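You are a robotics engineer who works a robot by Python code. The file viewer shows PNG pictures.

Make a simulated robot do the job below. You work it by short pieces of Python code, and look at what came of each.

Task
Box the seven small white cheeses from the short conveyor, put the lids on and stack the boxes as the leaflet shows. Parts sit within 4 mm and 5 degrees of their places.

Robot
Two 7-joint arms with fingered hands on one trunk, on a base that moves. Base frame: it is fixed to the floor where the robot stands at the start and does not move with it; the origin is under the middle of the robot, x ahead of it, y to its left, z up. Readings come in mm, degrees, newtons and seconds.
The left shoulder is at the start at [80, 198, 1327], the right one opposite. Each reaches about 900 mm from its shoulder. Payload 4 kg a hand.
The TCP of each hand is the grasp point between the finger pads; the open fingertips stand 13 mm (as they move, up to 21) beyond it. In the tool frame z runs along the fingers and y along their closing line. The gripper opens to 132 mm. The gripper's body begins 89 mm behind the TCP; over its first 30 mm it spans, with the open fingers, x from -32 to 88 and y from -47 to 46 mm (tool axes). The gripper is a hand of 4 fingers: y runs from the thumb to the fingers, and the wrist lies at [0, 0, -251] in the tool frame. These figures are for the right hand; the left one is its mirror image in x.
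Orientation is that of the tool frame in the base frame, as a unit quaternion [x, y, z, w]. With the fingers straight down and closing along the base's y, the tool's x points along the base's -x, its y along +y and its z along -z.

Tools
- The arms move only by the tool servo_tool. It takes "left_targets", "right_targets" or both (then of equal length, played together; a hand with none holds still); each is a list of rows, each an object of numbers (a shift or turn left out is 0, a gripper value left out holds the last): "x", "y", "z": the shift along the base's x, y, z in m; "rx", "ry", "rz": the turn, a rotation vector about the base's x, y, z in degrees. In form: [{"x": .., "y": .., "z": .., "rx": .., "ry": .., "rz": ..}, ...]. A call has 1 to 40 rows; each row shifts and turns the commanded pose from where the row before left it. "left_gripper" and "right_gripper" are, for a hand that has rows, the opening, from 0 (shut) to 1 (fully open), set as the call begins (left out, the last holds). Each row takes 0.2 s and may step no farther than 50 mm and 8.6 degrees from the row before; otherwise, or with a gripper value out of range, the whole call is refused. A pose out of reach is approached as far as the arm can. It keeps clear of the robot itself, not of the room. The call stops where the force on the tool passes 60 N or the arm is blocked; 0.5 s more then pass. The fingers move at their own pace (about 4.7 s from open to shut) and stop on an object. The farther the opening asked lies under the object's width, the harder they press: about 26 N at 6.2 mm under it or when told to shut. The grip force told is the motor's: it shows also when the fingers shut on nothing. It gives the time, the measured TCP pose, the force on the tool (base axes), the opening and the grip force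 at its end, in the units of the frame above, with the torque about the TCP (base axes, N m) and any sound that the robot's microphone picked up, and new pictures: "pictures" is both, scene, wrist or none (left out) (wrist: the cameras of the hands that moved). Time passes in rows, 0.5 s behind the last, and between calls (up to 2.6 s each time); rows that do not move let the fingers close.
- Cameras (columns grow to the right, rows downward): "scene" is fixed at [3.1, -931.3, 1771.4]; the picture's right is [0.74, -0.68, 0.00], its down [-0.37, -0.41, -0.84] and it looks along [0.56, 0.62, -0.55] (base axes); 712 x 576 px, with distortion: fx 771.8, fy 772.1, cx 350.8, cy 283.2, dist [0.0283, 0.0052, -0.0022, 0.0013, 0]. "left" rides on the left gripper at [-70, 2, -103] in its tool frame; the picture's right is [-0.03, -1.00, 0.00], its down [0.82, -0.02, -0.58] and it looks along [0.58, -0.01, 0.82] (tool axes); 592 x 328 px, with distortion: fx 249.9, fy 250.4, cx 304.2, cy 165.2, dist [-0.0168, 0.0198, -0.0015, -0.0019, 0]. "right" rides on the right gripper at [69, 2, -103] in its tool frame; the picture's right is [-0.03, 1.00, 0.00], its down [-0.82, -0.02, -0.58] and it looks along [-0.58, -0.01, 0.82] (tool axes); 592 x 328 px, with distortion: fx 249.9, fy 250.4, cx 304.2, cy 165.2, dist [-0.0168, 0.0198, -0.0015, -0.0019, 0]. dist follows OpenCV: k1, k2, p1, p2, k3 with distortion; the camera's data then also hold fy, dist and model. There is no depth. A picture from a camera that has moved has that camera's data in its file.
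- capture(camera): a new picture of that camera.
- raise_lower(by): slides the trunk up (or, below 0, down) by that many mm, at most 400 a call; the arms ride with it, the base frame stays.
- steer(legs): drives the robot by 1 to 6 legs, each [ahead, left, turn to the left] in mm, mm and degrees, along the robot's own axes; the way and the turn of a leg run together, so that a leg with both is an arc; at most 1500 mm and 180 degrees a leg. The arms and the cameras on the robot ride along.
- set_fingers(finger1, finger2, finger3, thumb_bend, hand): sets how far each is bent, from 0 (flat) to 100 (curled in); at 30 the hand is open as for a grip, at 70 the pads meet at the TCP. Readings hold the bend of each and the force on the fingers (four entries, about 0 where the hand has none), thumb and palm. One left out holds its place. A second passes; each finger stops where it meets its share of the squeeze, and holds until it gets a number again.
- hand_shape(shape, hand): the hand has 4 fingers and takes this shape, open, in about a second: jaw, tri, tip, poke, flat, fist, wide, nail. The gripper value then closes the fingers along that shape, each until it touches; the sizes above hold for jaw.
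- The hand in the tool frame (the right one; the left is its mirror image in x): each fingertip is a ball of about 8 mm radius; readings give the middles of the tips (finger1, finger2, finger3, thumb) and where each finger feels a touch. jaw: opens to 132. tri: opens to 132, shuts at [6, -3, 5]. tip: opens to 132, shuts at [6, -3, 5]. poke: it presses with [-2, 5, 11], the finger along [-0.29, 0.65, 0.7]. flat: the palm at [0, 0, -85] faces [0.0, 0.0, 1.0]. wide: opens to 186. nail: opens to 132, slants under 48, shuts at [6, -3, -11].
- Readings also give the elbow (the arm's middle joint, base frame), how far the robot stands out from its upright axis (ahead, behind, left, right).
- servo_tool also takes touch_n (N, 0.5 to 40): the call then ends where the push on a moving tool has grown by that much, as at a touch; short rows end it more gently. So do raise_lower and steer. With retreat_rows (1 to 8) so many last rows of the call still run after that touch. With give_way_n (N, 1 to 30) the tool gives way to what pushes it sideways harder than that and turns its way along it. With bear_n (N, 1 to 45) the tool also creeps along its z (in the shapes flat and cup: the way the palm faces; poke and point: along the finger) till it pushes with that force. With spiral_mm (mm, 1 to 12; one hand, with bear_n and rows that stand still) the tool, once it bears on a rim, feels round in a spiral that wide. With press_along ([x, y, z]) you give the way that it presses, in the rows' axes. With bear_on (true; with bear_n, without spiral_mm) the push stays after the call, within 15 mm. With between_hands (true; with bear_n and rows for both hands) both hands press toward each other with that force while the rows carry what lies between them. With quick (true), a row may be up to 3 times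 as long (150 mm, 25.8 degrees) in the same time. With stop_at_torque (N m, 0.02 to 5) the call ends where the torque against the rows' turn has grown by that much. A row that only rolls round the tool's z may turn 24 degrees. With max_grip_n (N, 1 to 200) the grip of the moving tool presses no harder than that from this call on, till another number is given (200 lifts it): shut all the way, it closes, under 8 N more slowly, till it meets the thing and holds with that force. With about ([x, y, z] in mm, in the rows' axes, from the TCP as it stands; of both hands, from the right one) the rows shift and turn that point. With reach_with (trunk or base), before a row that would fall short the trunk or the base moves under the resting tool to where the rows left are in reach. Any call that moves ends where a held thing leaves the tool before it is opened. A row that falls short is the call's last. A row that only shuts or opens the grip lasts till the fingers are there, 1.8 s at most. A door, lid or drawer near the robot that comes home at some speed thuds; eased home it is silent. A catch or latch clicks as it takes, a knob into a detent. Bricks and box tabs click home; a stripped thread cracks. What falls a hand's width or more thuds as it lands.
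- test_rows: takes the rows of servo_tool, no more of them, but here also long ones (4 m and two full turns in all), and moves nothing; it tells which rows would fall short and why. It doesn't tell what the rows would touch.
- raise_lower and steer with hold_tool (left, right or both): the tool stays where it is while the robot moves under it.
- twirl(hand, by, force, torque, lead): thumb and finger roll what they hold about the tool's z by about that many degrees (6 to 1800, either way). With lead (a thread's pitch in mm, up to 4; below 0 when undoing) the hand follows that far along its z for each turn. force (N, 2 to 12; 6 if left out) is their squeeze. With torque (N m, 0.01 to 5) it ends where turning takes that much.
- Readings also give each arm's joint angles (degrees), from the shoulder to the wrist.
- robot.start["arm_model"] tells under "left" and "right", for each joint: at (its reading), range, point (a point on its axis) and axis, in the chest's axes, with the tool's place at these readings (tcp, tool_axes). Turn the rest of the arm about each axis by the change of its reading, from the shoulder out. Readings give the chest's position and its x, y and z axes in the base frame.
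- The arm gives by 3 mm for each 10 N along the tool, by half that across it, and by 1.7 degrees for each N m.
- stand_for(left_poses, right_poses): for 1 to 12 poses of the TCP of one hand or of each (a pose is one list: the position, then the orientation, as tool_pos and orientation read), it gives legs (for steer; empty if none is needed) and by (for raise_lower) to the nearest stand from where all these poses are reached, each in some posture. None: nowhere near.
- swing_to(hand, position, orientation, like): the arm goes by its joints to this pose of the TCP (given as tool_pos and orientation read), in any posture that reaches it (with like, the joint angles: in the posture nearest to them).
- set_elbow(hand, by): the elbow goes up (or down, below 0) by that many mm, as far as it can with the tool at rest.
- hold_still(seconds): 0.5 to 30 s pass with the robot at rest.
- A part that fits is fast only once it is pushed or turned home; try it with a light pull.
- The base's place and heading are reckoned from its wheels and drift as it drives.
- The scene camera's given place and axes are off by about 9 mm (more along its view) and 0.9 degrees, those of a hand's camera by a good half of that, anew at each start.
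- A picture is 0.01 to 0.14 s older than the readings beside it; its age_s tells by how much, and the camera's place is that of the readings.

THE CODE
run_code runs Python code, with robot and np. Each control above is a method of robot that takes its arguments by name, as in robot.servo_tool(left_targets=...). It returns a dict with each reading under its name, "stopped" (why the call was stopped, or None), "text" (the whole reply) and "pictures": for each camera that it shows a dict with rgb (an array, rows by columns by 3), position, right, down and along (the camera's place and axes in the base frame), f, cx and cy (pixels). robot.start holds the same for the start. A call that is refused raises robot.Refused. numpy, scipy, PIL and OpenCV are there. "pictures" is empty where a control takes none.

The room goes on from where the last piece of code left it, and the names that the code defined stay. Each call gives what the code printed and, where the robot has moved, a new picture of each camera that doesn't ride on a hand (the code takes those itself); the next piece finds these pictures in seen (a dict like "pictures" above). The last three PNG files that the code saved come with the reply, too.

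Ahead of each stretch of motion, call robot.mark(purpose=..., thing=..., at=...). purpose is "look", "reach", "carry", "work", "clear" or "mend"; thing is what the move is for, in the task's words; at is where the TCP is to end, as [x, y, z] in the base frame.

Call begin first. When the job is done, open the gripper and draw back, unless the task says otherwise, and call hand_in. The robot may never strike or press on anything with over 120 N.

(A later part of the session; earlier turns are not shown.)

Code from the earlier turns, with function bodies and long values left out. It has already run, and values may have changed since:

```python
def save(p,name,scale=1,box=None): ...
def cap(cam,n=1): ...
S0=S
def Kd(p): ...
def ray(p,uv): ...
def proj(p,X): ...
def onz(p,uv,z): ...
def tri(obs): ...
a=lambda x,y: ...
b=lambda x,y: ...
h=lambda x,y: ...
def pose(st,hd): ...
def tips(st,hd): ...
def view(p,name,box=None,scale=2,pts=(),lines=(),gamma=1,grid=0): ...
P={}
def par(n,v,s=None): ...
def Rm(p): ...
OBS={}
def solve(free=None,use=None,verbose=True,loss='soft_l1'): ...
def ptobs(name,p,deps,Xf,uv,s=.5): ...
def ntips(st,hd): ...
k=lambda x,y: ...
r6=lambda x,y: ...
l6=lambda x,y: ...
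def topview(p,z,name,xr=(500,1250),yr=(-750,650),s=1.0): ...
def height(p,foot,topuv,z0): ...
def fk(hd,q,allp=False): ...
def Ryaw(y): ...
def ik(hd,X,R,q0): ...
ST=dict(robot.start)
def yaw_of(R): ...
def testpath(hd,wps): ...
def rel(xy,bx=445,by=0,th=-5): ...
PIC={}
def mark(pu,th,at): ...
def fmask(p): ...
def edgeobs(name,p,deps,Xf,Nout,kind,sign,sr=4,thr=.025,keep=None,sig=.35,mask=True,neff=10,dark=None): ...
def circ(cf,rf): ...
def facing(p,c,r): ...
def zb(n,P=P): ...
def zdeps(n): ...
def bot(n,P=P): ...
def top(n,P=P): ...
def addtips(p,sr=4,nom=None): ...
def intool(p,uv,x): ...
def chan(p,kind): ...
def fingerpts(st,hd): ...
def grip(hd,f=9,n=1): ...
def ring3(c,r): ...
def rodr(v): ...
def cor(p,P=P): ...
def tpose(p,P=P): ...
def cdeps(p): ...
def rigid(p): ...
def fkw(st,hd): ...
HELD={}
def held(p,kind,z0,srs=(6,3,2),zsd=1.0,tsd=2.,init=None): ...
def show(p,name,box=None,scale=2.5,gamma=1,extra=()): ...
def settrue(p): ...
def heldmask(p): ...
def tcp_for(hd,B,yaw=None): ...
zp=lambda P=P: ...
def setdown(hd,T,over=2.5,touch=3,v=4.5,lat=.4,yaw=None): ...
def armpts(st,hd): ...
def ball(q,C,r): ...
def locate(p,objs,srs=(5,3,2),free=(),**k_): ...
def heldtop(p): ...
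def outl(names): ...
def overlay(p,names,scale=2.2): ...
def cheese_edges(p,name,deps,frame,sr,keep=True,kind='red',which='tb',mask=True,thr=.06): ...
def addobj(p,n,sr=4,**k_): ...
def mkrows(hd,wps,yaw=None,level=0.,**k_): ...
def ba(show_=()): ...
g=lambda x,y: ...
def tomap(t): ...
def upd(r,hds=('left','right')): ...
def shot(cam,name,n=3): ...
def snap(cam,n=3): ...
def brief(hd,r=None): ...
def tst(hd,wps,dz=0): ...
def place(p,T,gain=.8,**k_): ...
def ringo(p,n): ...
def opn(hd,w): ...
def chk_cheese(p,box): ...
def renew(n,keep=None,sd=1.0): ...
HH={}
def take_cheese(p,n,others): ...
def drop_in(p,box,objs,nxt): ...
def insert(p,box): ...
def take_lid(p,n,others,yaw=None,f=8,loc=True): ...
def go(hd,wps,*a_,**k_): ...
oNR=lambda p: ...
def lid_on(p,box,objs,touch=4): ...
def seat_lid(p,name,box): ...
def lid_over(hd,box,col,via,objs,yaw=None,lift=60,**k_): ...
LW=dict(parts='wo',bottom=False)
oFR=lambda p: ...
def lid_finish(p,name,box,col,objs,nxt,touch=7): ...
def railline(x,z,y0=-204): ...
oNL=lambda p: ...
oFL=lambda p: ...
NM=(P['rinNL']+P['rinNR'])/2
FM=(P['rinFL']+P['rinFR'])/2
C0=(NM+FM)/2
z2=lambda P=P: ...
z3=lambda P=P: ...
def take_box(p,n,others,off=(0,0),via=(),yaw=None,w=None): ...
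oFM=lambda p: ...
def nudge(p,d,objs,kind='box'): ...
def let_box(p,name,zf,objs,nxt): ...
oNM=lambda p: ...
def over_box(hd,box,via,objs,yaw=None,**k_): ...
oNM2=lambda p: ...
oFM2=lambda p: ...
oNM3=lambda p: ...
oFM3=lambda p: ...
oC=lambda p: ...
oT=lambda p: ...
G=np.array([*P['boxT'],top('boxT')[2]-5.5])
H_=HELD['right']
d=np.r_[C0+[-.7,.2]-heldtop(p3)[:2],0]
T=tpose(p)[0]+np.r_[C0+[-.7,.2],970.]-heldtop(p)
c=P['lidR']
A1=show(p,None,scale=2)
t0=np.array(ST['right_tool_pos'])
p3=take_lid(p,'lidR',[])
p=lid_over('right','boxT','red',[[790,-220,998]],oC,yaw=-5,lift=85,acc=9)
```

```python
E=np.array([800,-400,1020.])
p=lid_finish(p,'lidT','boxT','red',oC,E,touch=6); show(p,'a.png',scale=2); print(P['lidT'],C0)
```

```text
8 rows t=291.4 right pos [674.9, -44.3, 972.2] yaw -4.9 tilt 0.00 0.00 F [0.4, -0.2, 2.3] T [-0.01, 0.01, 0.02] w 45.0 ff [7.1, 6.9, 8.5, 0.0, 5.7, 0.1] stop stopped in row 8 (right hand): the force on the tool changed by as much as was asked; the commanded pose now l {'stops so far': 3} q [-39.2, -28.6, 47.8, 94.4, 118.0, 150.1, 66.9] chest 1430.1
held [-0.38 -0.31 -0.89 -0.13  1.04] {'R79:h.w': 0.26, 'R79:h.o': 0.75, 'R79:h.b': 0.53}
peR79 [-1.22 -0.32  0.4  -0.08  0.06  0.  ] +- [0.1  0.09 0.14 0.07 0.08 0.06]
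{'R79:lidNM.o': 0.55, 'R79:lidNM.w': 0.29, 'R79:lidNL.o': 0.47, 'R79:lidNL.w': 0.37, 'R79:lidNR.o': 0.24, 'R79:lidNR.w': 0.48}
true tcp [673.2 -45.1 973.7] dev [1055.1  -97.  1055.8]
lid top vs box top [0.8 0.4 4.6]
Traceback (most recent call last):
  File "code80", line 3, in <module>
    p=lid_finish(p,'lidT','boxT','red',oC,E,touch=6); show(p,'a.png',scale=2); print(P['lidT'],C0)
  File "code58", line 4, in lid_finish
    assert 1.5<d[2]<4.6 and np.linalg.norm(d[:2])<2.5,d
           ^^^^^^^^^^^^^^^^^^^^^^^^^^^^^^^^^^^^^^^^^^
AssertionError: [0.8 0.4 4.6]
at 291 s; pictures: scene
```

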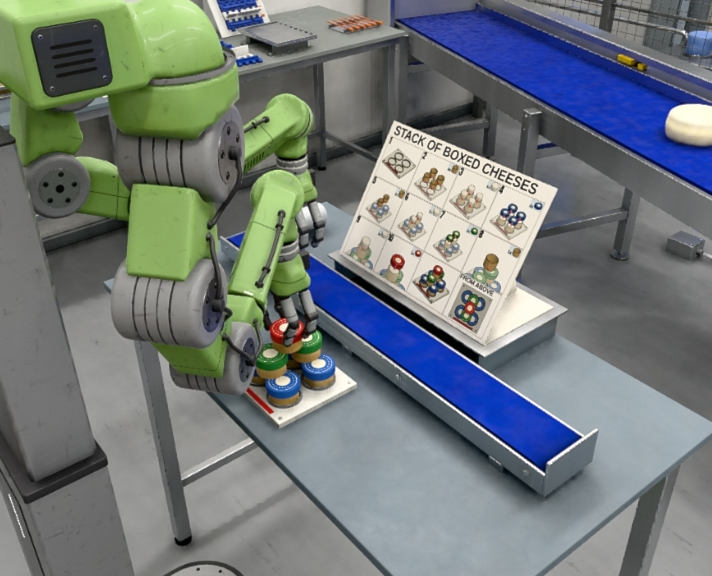

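```python
p=PIC['R79']; seat_lid(p,'lidT','boxT'); mark('clear','red lid',E); opn('right',62)
p=snap('right'); locate(p,[('lidT',LW),('lidNM',LW),('lidNL',LW),('lidNR',LW)],free=['lidT']); held(p,'lid',-.5); print(heldtop(p)); show(p,'a.png',scale=2)
assert np.linalg.norm(P['lidT']-C0)<2.2
settrue(p); t0=np.array(ST['right_tool_pos'])
go('right',[t0+[0,0,40],[815,-220,1020],[850,-400,1030]],yaw=-5,w=132,blend=[14,70],v=38,acc=9)
s=snap('scene',10); q=cor(s)
NOMP={'lidNL':P['rinNL'],'lidNR':P['rinNR'],'lidFL':P['rinFL'],'lidFR':P['rinFR'],'lidNM':NM,'lidFM':FM,'lidT':C0}
for n,v in NOMP.items(): print(n,P[n]-v,P['box'+n[3:]]-v)
save(np.hstack([view(s,None,(215,305,365,430),6),view(s,None,(215,305,365,430),6,lines=[proj(q,ring3([*v,top(n)[2]],29.4)) for n,v in NOMP.items()])]),'b.png')
d=np.abs(s['rgb']-S0['rgb']).max(2); save(np.dstack([np.clip(d*3,0,255)]*3),'c.png',1.5)
```

```text
t=293.1 right pos [673.7, -45.5, 970.4] yaw -4.9 tilt 0.00 0.00 F [0.2, 0.5, 0.2] T [0.02, 0.03, -0.03] w 60.8 ff [0.0, 0.0, 0.0, 0.0, 0.0, 0.0] stop  {'right_mean force': [0.14, -0.27, 0.78], 'stops so far': 3} q [-39.0, -28.7, 47.5, 94.7, 118.3, 149.9, 66.9] chest 1430.1
peR80 [-0.94 -1.05  1.52 -0.12  0.12  0.02] +- [0.11 0.1  0.12 0.07 0.09 0.06]
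lidT [674.07 -45.63] +- [0.13 0.11]
{'R80:lidT.o': 0.48, 'R80:lidT.w': 0.09, 'R80:lidNM.o': 0.87, 'R80:lidNM.w': 0.35, 'R80:lidNL.o': 0.46, 'R80:lidNL.w': 0.41, 'R80:lidNR.o': 0.21, 'R80:lidNR.w': 0.46}
true tcp [672.6 -46.3 972.9] dev [1054.4  -98.2 1055. ]
held [-0.59  0.85 -1.44 -0.26  0.95] {'R80:h.w': 0.25, 'R80:h.o': 0.67, 'R80:h.b': 0.71}
[673.3 -45.5 974.3]
15 rows t=296.6 right pos [849.4, -400.1, 1028.4] yaw -4.9 tilt -0.11 0.12 F [-0.8, -0.2, 0.0] T [-0.04, 0.01, -0.01] w 131.2 ff [0.0, 0.0, 0.1, 0.1, 0.1, 0.1] stop  {'stops so far': 3} q [18.3, 2.2, 56.0, 53.2, 122.2, 145.1, 13.4] chest 1429.9
lidNL [ 0.6 -0.7] [ 0.4 -0.5]
lidNR [-1.9 -0.8] [-0.5 -0.3]
lidFL [0.7 0.7] [0.2 0.3]
lidFR [ 0.2 -1.3] [ 1.  -0.5]
lidNM [ 0.3 -0.3] [-0.3 -0.7]
lidFM [-0.1 -1.7] [-1.2 -1.1]
lidT [1.1 0.8] [-0.3  0.6]
at 297 s; pictures: scene, a.png, b.png, c.png
```

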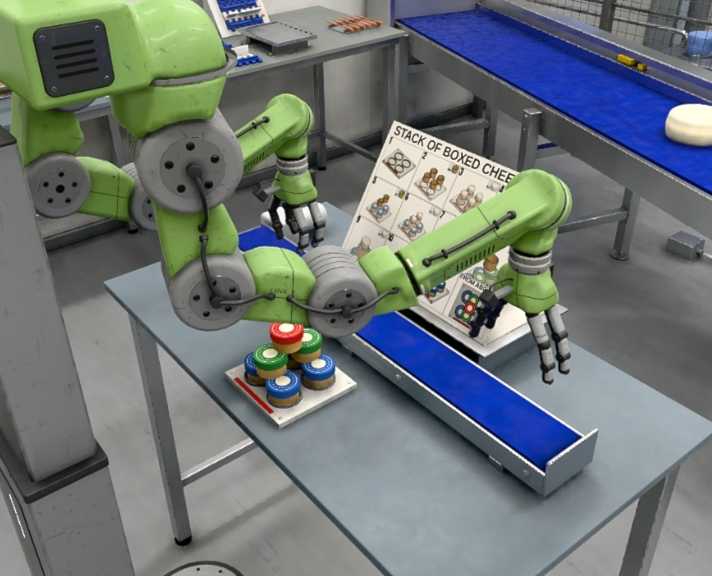

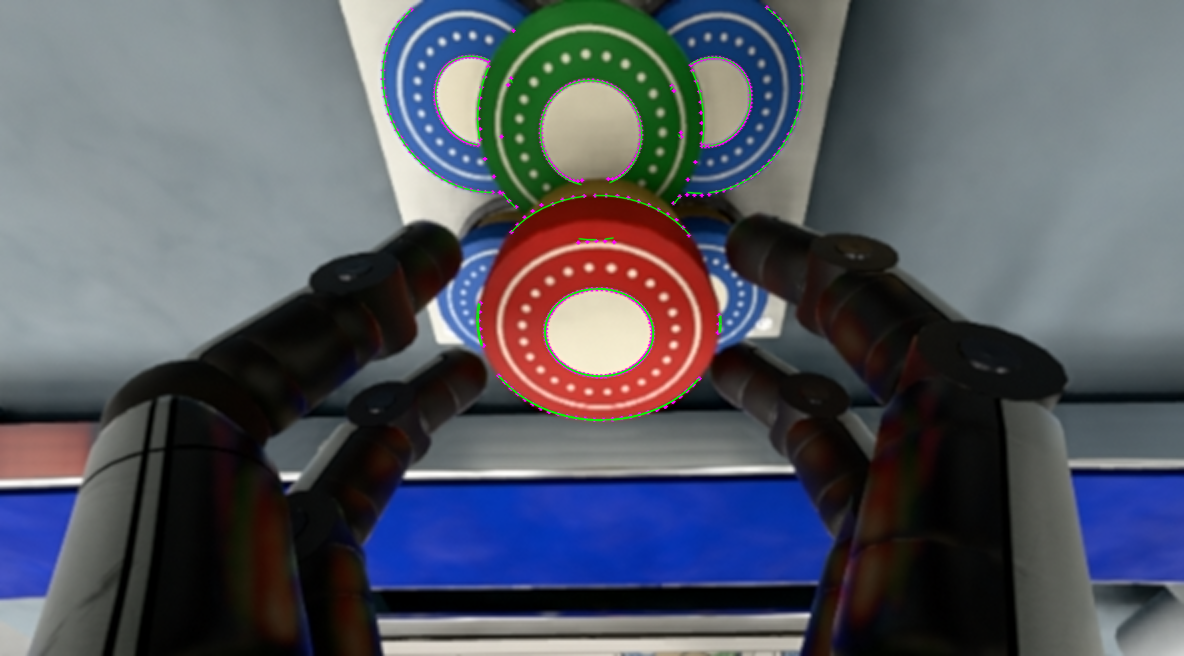

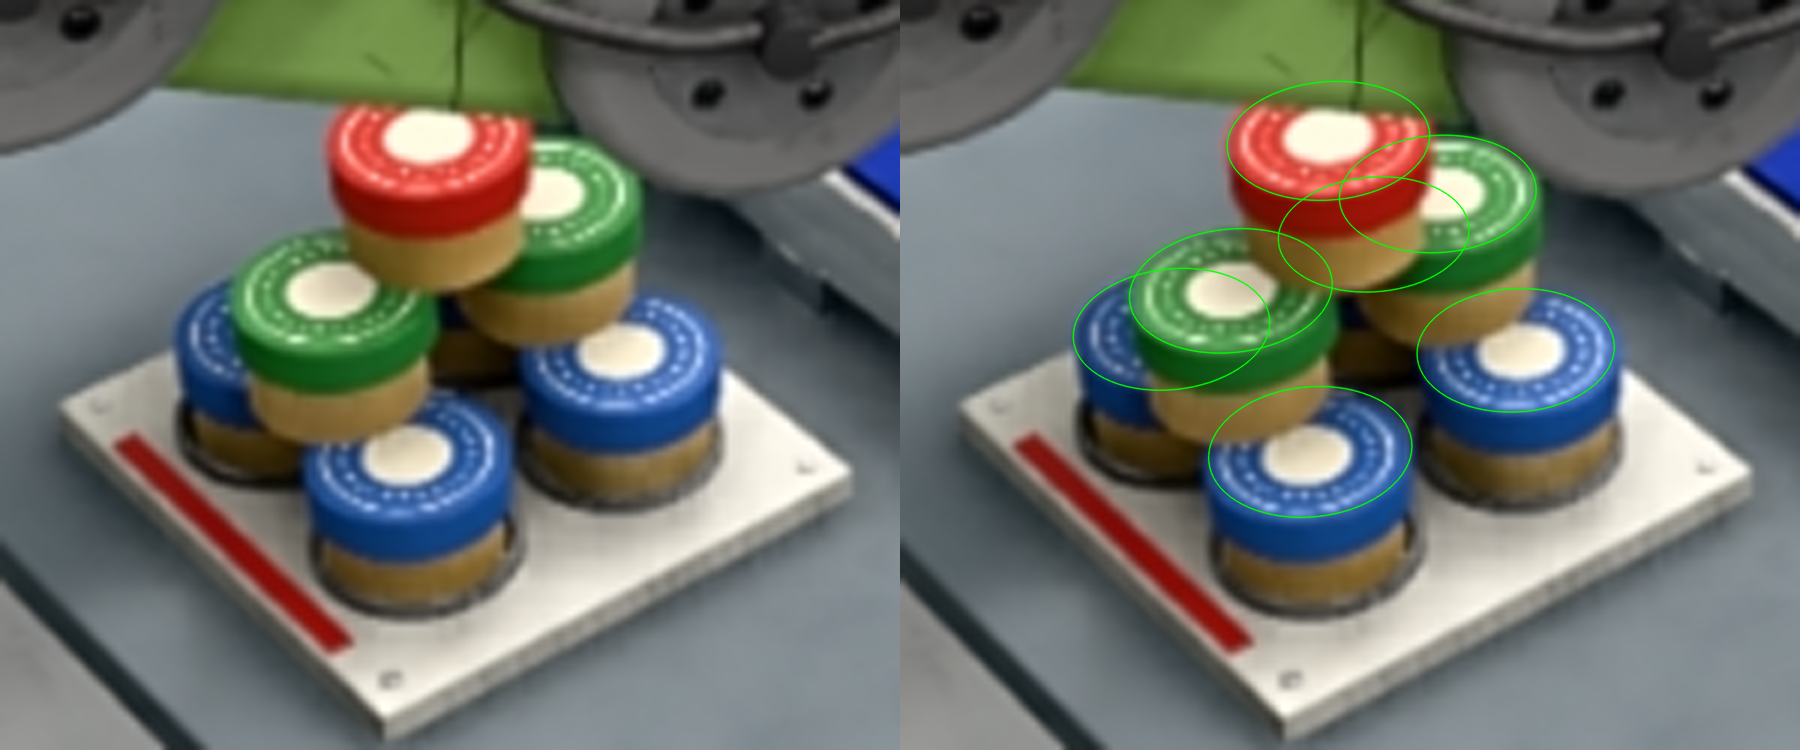

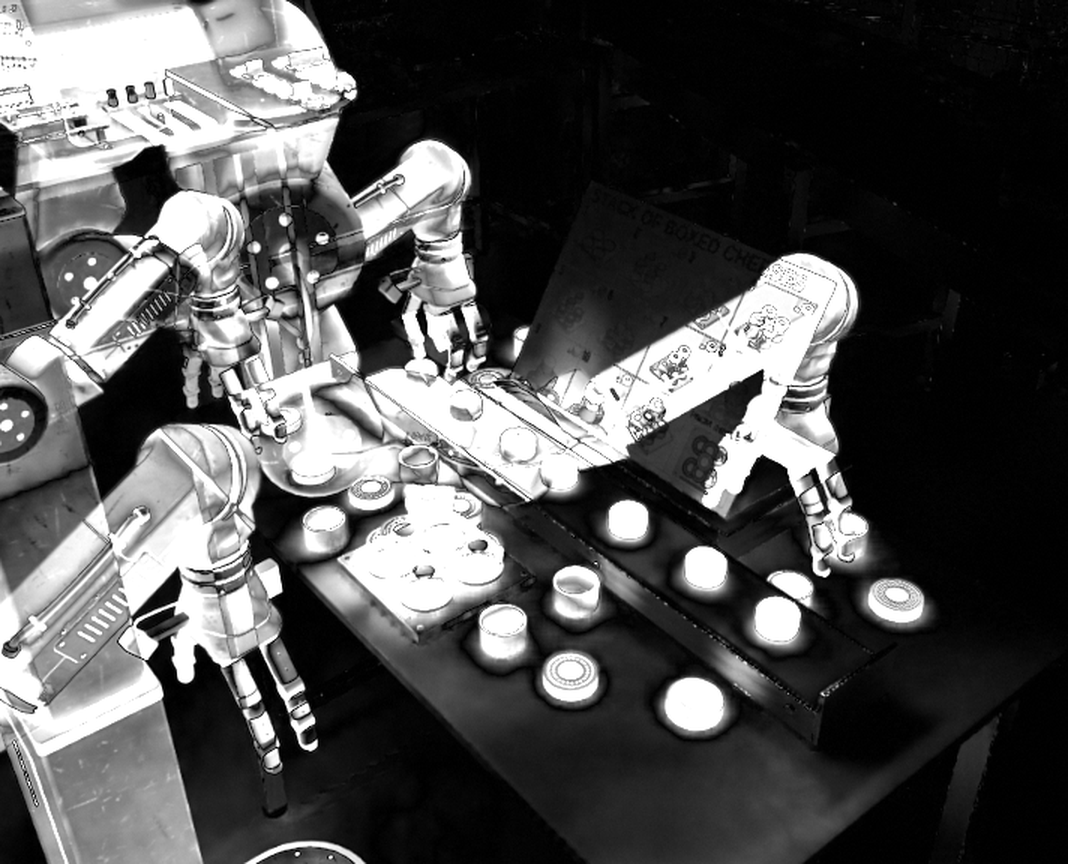

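Request:
hand_in()

```text
Handed in.
```

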